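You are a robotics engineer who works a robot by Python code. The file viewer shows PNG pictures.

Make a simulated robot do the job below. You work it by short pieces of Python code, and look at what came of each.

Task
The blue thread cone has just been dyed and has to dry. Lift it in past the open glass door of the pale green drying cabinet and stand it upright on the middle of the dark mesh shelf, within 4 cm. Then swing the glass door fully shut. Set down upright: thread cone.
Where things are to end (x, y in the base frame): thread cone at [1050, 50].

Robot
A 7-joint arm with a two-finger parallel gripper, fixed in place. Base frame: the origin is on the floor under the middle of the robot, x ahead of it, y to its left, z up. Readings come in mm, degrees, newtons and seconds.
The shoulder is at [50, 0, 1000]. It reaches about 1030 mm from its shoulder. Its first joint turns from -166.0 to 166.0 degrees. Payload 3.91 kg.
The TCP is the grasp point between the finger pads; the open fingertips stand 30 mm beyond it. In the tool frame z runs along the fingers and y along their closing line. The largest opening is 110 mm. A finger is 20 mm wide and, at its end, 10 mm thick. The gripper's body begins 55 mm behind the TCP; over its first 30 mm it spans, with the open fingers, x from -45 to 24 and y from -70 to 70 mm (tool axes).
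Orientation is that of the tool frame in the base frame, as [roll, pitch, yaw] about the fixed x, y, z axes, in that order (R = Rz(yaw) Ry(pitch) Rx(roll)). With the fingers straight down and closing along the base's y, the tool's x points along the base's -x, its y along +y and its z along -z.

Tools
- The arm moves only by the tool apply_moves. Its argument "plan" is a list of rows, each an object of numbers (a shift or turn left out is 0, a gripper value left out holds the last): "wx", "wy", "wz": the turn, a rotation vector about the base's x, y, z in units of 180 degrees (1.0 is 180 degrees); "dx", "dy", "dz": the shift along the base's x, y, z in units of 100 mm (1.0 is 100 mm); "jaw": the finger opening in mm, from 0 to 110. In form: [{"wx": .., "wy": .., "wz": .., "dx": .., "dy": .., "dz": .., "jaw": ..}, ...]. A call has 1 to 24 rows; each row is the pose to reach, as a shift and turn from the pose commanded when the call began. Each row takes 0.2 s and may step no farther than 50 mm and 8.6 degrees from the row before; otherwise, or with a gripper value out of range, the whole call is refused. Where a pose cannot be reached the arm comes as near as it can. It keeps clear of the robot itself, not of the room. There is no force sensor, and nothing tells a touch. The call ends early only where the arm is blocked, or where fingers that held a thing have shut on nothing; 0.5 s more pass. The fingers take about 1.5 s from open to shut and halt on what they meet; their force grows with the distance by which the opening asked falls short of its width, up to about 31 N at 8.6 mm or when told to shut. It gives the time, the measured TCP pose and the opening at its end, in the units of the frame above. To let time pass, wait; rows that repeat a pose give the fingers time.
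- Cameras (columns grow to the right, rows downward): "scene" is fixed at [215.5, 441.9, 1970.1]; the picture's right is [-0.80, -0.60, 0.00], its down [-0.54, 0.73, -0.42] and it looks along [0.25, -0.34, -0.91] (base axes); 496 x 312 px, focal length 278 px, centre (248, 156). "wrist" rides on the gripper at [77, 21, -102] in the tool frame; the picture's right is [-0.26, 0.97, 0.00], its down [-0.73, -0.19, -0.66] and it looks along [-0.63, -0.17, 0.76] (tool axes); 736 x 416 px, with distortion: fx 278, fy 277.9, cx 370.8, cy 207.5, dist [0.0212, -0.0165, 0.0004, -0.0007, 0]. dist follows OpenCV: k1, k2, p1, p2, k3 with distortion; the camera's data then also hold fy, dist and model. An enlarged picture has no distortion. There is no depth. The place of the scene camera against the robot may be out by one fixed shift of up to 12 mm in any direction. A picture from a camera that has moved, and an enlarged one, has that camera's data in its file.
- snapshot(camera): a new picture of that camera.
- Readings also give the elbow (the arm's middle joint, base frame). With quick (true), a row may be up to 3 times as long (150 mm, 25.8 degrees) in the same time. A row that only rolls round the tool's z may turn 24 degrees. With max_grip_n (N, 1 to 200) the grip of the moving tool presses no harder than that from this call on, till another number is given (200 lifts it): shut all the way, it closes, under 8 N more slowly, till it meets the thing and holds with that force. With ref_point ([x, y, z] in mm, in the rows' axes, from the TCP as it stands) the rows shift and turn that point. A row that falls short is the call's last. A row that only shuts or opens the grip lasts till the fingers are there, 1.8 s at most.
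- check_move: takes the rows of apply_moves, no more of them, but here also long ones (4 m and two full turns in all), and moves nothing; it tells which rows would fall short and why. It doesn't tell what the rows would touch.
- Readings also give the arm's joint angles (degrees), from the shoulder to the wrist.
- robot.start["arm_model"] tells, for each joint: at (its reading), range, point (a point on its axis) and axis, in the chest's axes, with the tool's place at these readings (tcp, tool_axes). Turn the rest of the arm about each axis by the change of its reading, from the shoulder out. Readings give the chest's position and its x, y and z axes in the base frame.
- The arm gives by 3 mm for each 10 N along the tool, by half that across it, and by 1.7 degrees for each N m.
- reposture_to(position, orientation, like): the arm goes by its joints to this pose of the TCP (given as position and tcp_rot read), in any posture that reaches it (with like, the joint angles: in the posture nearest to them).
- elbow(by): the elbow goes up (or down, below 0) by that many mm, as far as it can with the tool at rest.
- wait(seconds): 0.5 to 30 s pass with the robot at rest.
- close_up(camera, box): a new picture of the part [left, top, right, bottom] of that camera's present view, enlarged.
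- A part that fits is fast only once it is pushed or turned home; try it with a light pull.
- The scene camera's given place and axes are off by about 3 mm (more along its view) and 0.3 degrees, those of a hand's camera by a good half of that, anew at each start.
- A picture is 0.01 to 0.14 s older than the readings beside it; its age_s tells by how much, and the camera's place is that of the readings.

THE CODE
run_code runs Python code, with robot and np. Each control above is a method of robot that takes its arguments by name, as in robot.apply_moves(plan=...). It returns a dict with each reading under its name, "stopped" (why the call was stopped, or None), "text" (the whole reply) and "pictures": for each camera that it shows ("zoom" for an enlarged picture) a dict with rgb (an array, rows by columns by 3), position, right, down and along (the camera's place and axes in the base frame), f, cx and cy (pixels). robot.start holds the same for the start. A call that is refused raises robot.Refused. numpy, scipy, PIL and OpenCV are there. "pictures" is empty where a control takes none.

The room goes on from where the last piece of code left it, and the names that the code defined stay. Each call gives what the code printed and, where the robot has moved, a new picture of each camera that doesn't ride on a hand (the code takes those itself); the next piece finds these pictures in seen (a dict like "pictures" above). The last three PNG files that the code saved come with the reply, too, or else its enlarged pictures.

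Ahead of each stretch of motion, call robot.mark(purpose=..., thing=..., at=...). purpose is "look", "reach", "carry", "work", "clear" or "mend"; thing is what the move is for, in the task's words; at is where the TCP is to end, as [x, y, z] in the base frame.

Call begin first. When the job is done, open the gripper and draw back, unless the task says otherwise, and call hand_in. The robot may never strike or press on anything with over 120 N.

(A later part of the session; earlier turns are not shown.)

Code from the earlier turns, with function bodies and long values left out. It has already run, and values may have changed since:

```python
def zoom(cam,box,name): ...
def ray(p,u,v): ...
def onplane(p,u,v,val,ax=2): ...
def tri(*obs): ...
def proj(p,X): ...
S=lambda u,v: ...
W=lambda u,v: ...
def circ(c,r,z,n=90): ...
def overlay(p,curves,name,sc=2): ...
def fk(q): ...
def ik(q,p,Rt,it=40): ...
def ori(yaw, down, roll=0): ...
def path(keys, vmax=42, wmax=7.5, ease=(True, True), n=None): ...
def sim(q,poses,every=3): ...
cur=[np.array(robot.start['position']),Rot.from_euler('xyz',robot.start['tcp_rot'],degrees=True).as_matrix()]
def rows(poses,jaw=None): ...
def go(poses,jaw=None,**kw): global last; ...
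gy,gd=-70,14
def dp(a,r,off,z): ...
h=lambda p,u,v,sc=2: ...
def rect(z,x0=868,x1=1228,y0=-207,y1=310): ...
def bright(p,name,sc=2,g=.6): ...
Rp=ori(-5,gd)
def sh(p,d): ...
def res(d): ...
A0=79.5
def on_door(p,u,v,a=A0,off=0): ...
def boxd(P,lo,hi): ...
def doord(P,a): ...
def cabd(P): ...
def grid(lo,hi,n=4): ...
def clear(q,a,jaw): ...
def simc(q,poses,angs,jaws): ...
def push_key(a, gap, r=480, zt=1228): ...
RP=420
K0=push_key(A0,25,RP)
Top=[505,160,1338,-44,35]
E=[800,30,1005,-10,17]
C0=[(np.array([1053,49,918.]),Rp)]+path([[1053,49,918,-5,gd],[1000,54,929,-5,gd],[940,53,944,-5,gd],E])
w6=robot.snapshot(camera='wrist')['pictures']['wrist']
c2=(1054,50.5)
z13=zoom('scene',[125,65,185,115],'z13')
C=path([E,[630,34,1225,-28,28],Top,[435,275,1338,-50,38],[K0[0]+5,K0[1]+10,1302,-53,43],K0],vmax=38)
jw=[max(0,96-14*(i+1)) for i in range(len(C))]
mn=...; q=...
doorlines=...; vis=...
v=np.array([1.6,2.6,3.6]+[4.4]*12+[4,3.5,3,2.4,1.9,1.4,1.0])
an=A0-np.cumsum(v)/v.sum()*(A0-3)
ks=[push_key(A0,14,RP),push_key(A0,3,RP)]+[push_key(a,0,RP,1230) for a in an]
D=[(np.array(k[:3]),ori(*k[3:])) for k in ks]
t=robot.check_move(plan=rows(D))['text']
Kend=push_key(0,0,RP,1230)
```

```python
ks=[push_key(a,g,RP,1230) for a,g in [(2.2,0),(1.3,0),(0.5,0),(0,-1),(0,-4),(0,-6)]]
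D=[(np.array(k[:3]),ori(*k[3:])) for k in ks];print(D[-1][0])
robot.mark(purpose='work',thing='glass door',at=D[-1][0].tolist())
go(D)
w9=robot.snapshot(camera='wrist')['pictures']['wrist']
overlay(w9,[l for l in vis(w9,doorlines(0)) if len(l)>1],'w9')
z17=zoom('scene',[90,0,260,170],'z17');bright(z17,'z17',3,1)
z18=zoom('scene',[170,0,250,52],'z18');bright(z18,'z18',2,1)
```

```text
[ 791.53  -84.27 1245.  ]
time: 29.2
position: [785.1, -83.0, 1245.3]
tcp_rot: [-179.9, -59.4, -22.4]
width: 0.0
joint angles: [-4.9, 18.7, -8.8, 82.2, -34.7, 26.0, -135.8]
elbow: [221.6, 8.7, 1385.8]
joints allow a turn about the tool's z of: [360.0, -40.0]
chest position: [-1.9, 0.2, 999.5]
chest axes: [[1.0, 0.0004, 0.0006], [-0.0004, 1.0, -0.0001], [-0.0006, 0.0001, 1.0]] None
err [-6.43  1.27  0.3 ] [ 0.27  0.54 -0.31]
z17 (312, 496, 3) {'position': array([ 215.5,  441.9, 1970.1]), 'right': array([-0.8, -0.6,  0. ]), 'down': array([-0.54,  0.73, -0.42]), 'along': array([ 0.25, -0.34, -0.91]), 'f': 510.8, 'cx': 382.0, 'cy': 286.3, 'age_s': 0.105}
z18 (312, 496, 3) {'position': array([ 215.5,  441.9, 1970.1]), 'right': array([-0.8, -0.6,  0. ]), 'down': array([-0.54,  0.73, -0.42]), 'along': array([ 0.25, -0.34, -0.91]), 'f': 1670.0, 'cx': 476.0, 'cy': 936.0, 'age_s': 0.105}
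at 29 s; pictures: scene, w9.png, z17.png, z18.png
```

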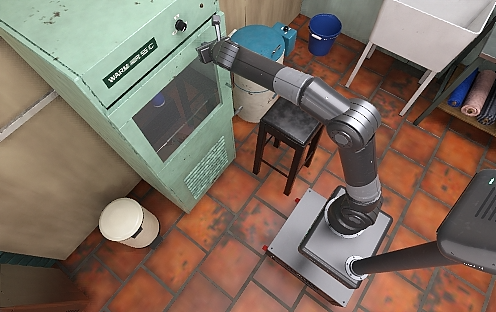

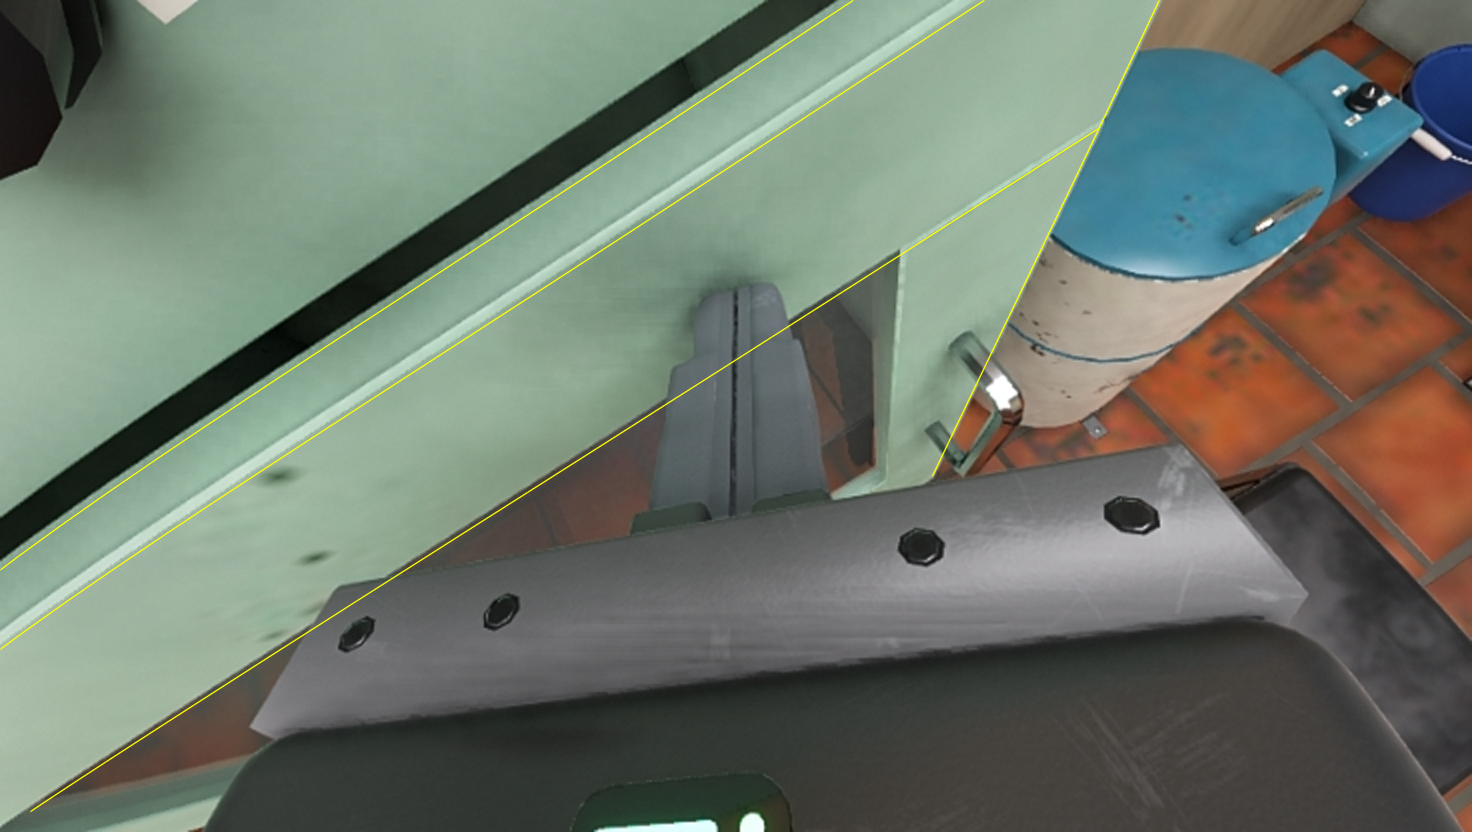

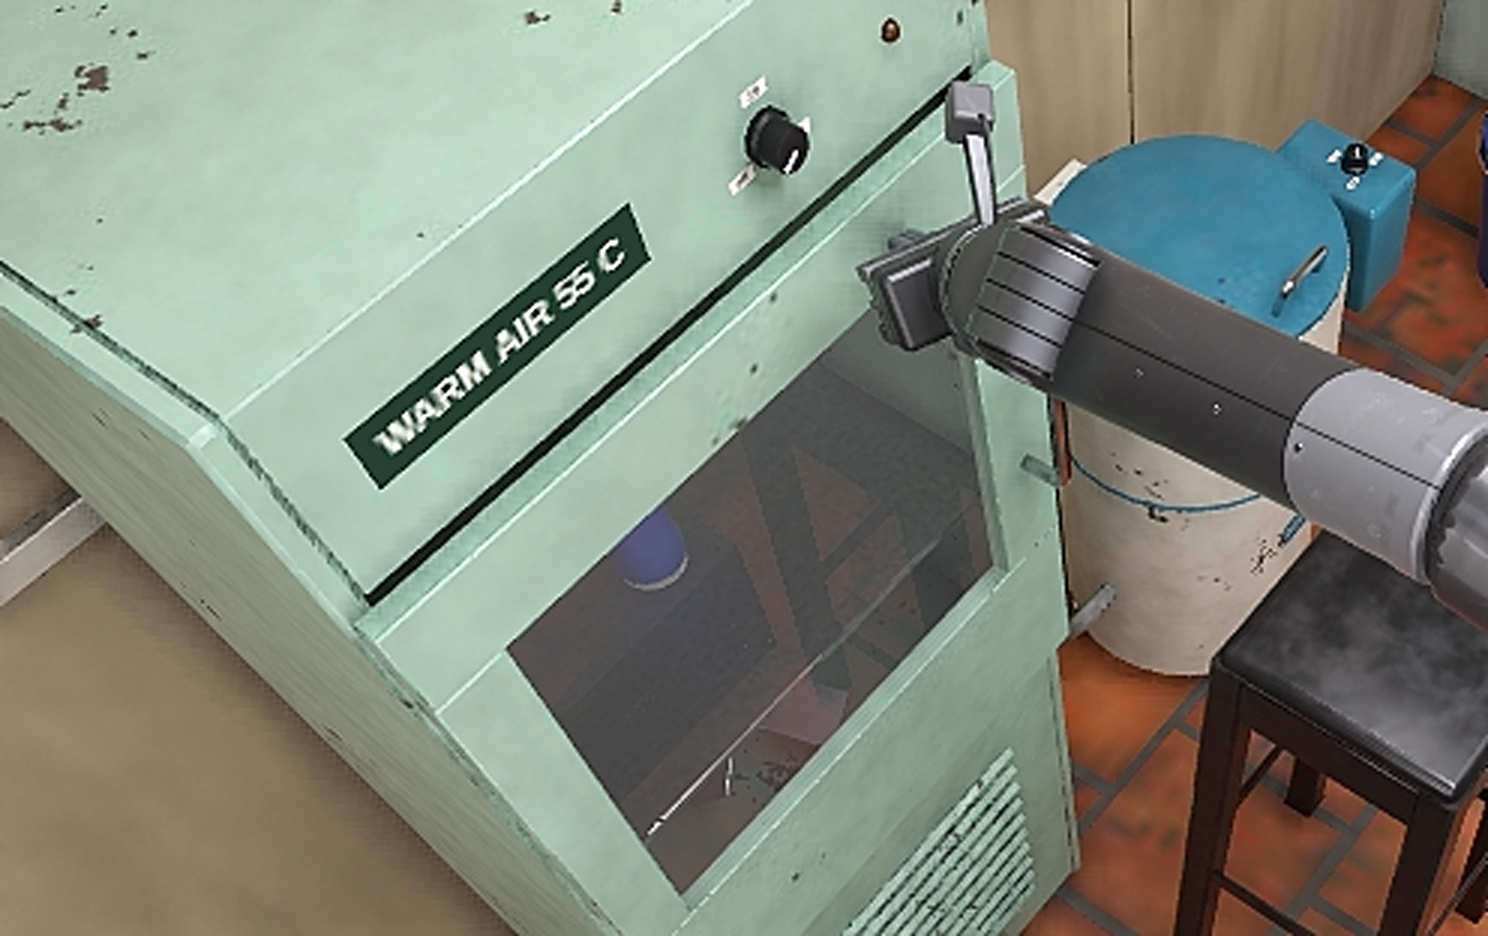

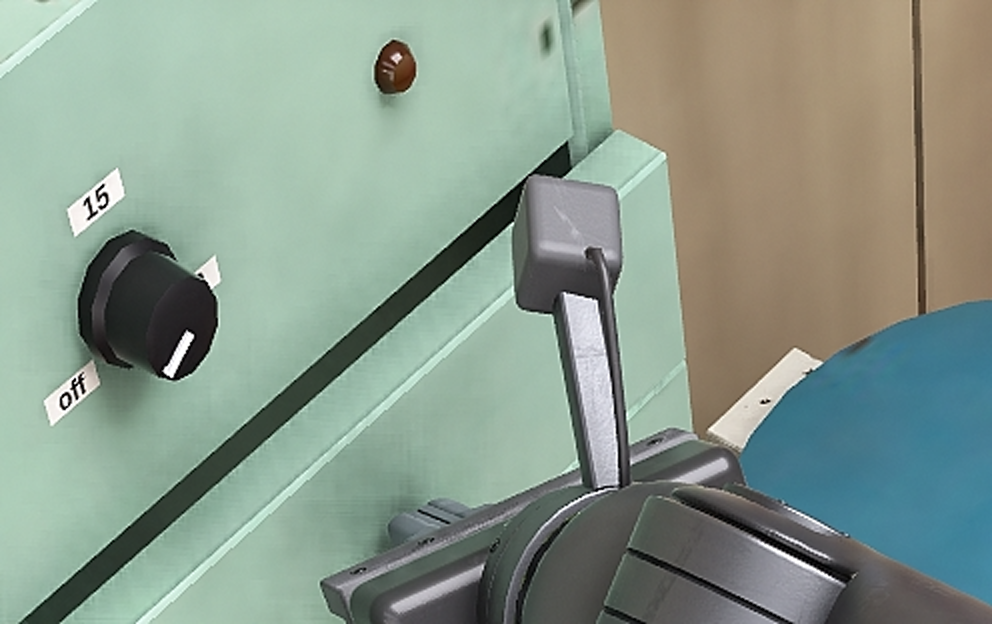

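```python
p0,Rz_=cur[0].copy(),cur[1].copy()
ds=[8,24,50,82,112,134,145]
P=[(p0+np.array([-d,0,0.12*max(0,d-8)]),Rz_) for d in ds]
robot.mark(purpose='clear',thing='glass door',at=P[-1][0].tolist())
go(P,[0,0,110,110,110,110,110])
w10=robot.snapshot(camera='wrist')['pictures']['wrist']
overlay(w10,[l for l in vis(w10,doorlines(0)) if len(l)>1]+[circ(c2,12,969.8),circ(c2,31,851)],'w10')
z19=zoom('scene',[90,0,260,170],'z19');bright(z19,'z19',3,1)
z20=zoom('scene',[170,0,250,52],'z20');bright(z20,'z20',2,1)
```

```text
time: 31.1
position: [645.1, -83.3, 1261.3]
tcp_rot: [-179.8, -60.3, -21.8]
width: 103.1
joint angles: [-9.2, -1.1, -11.2, 105.0, -46.2, 24.1, -126.4]
elbow: [79.6, -2.2, 1420.8]
joints allow a turn about the tool's z of: [300.0, -40.0]
chest position: [-1.5, 0.1, 999.5]
chest axes: [[1.0, 0.0004, -0.0001], [-0.0004, 1.0, 0.0], [0.0001, 0.0, 1.0]] None
err [-1.43  0.97 -0.14] [-0.02 -0.32  0.37]
z19 (312, 496, 3) {'position': array([ 215.5,  441.9, 1970.1]), 'right': array([-0.8, -0.6,  0. ]), 'down': array([-0.54,  0.73, -0.42]), 'along': array([ 0.25, -0.34, -0.91]), 'f': 510.8, 'cx': 382.0, 'cy': 286.3, 'age_s': 0.121}
z20 (312, 496, 3) {'position': array([ 215.5,  441.9, 1970.1]), 'right': array([-0.8, -0.6,  0. ]), 'down': array([-0.54,  0.73, -0.42]), 'along': array([ 0.25, -0.34, -0.91]), 'f': 1670.0, 'cx': 476.0, 'cy': 936.0, 'age_s': 0.121}
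at 31 s; pictures: scene, w10.png, z19.png, z20.png
```

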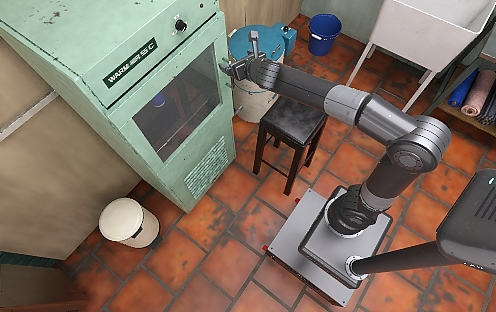

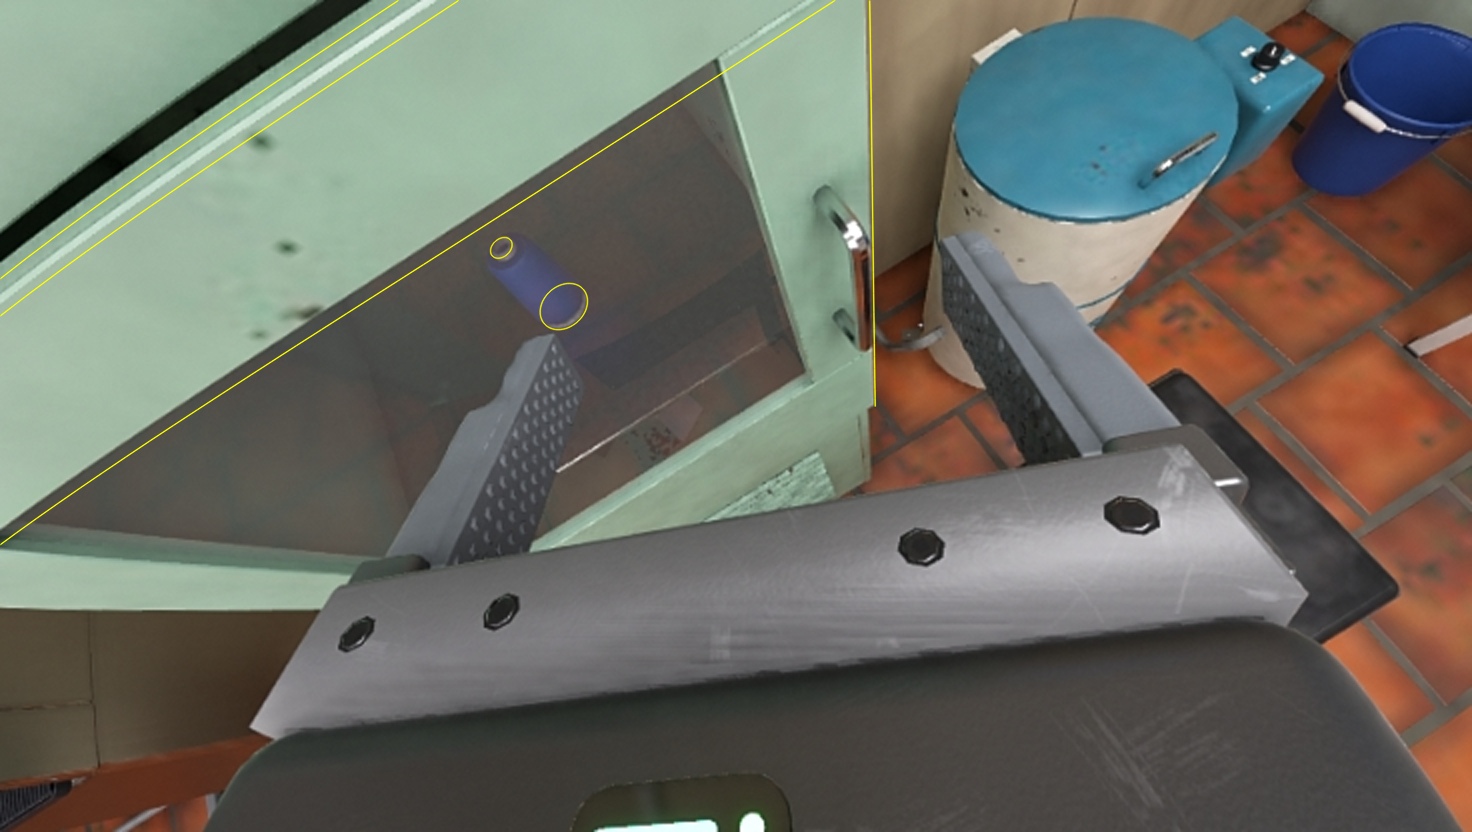

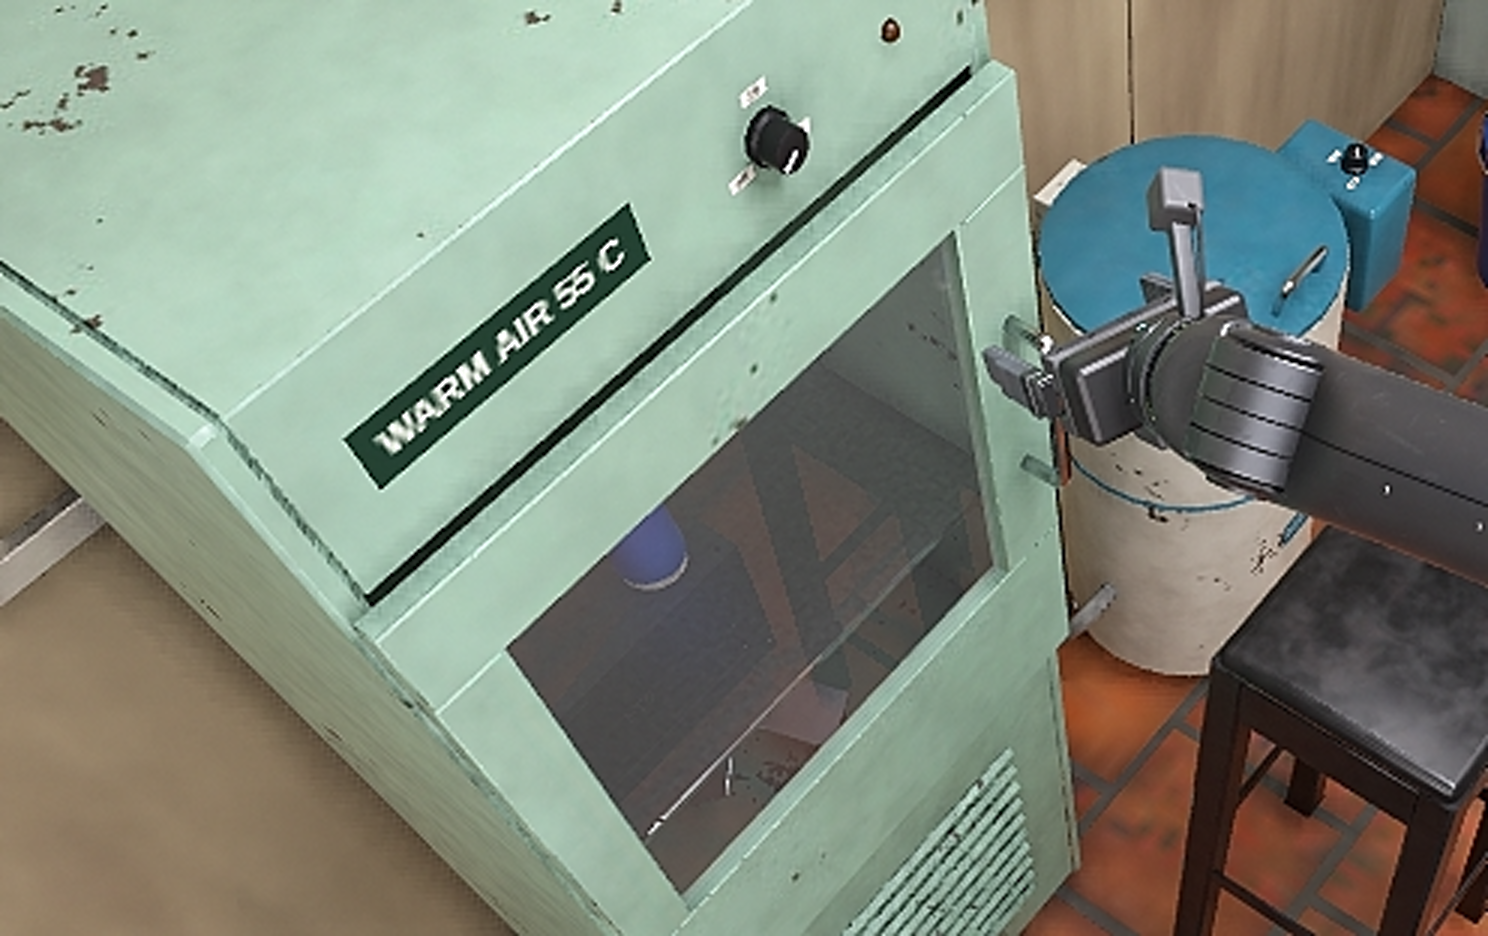

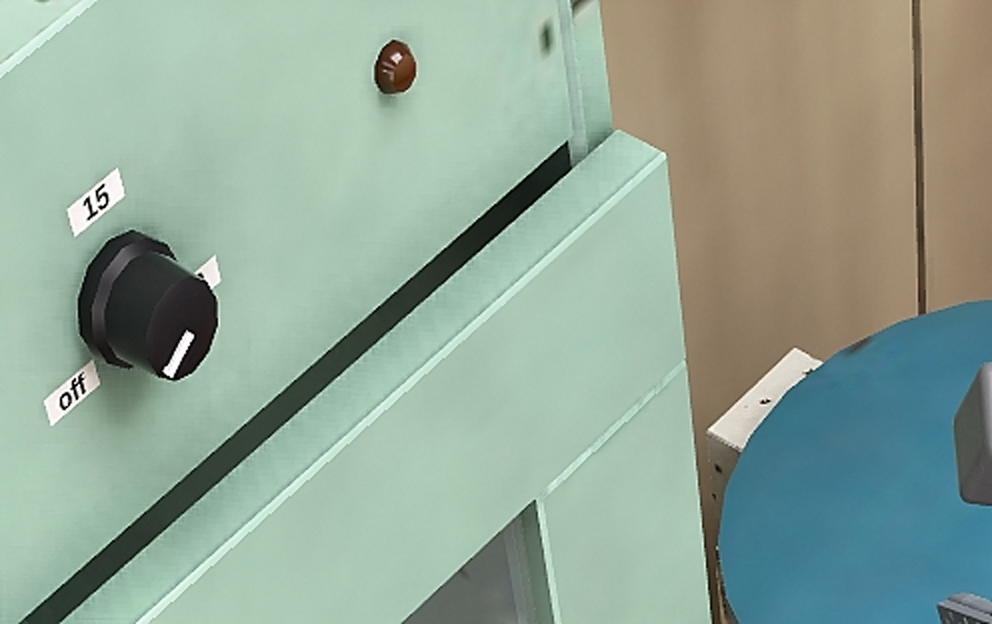

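Request:
hand_in()

```text
Handed in.
```

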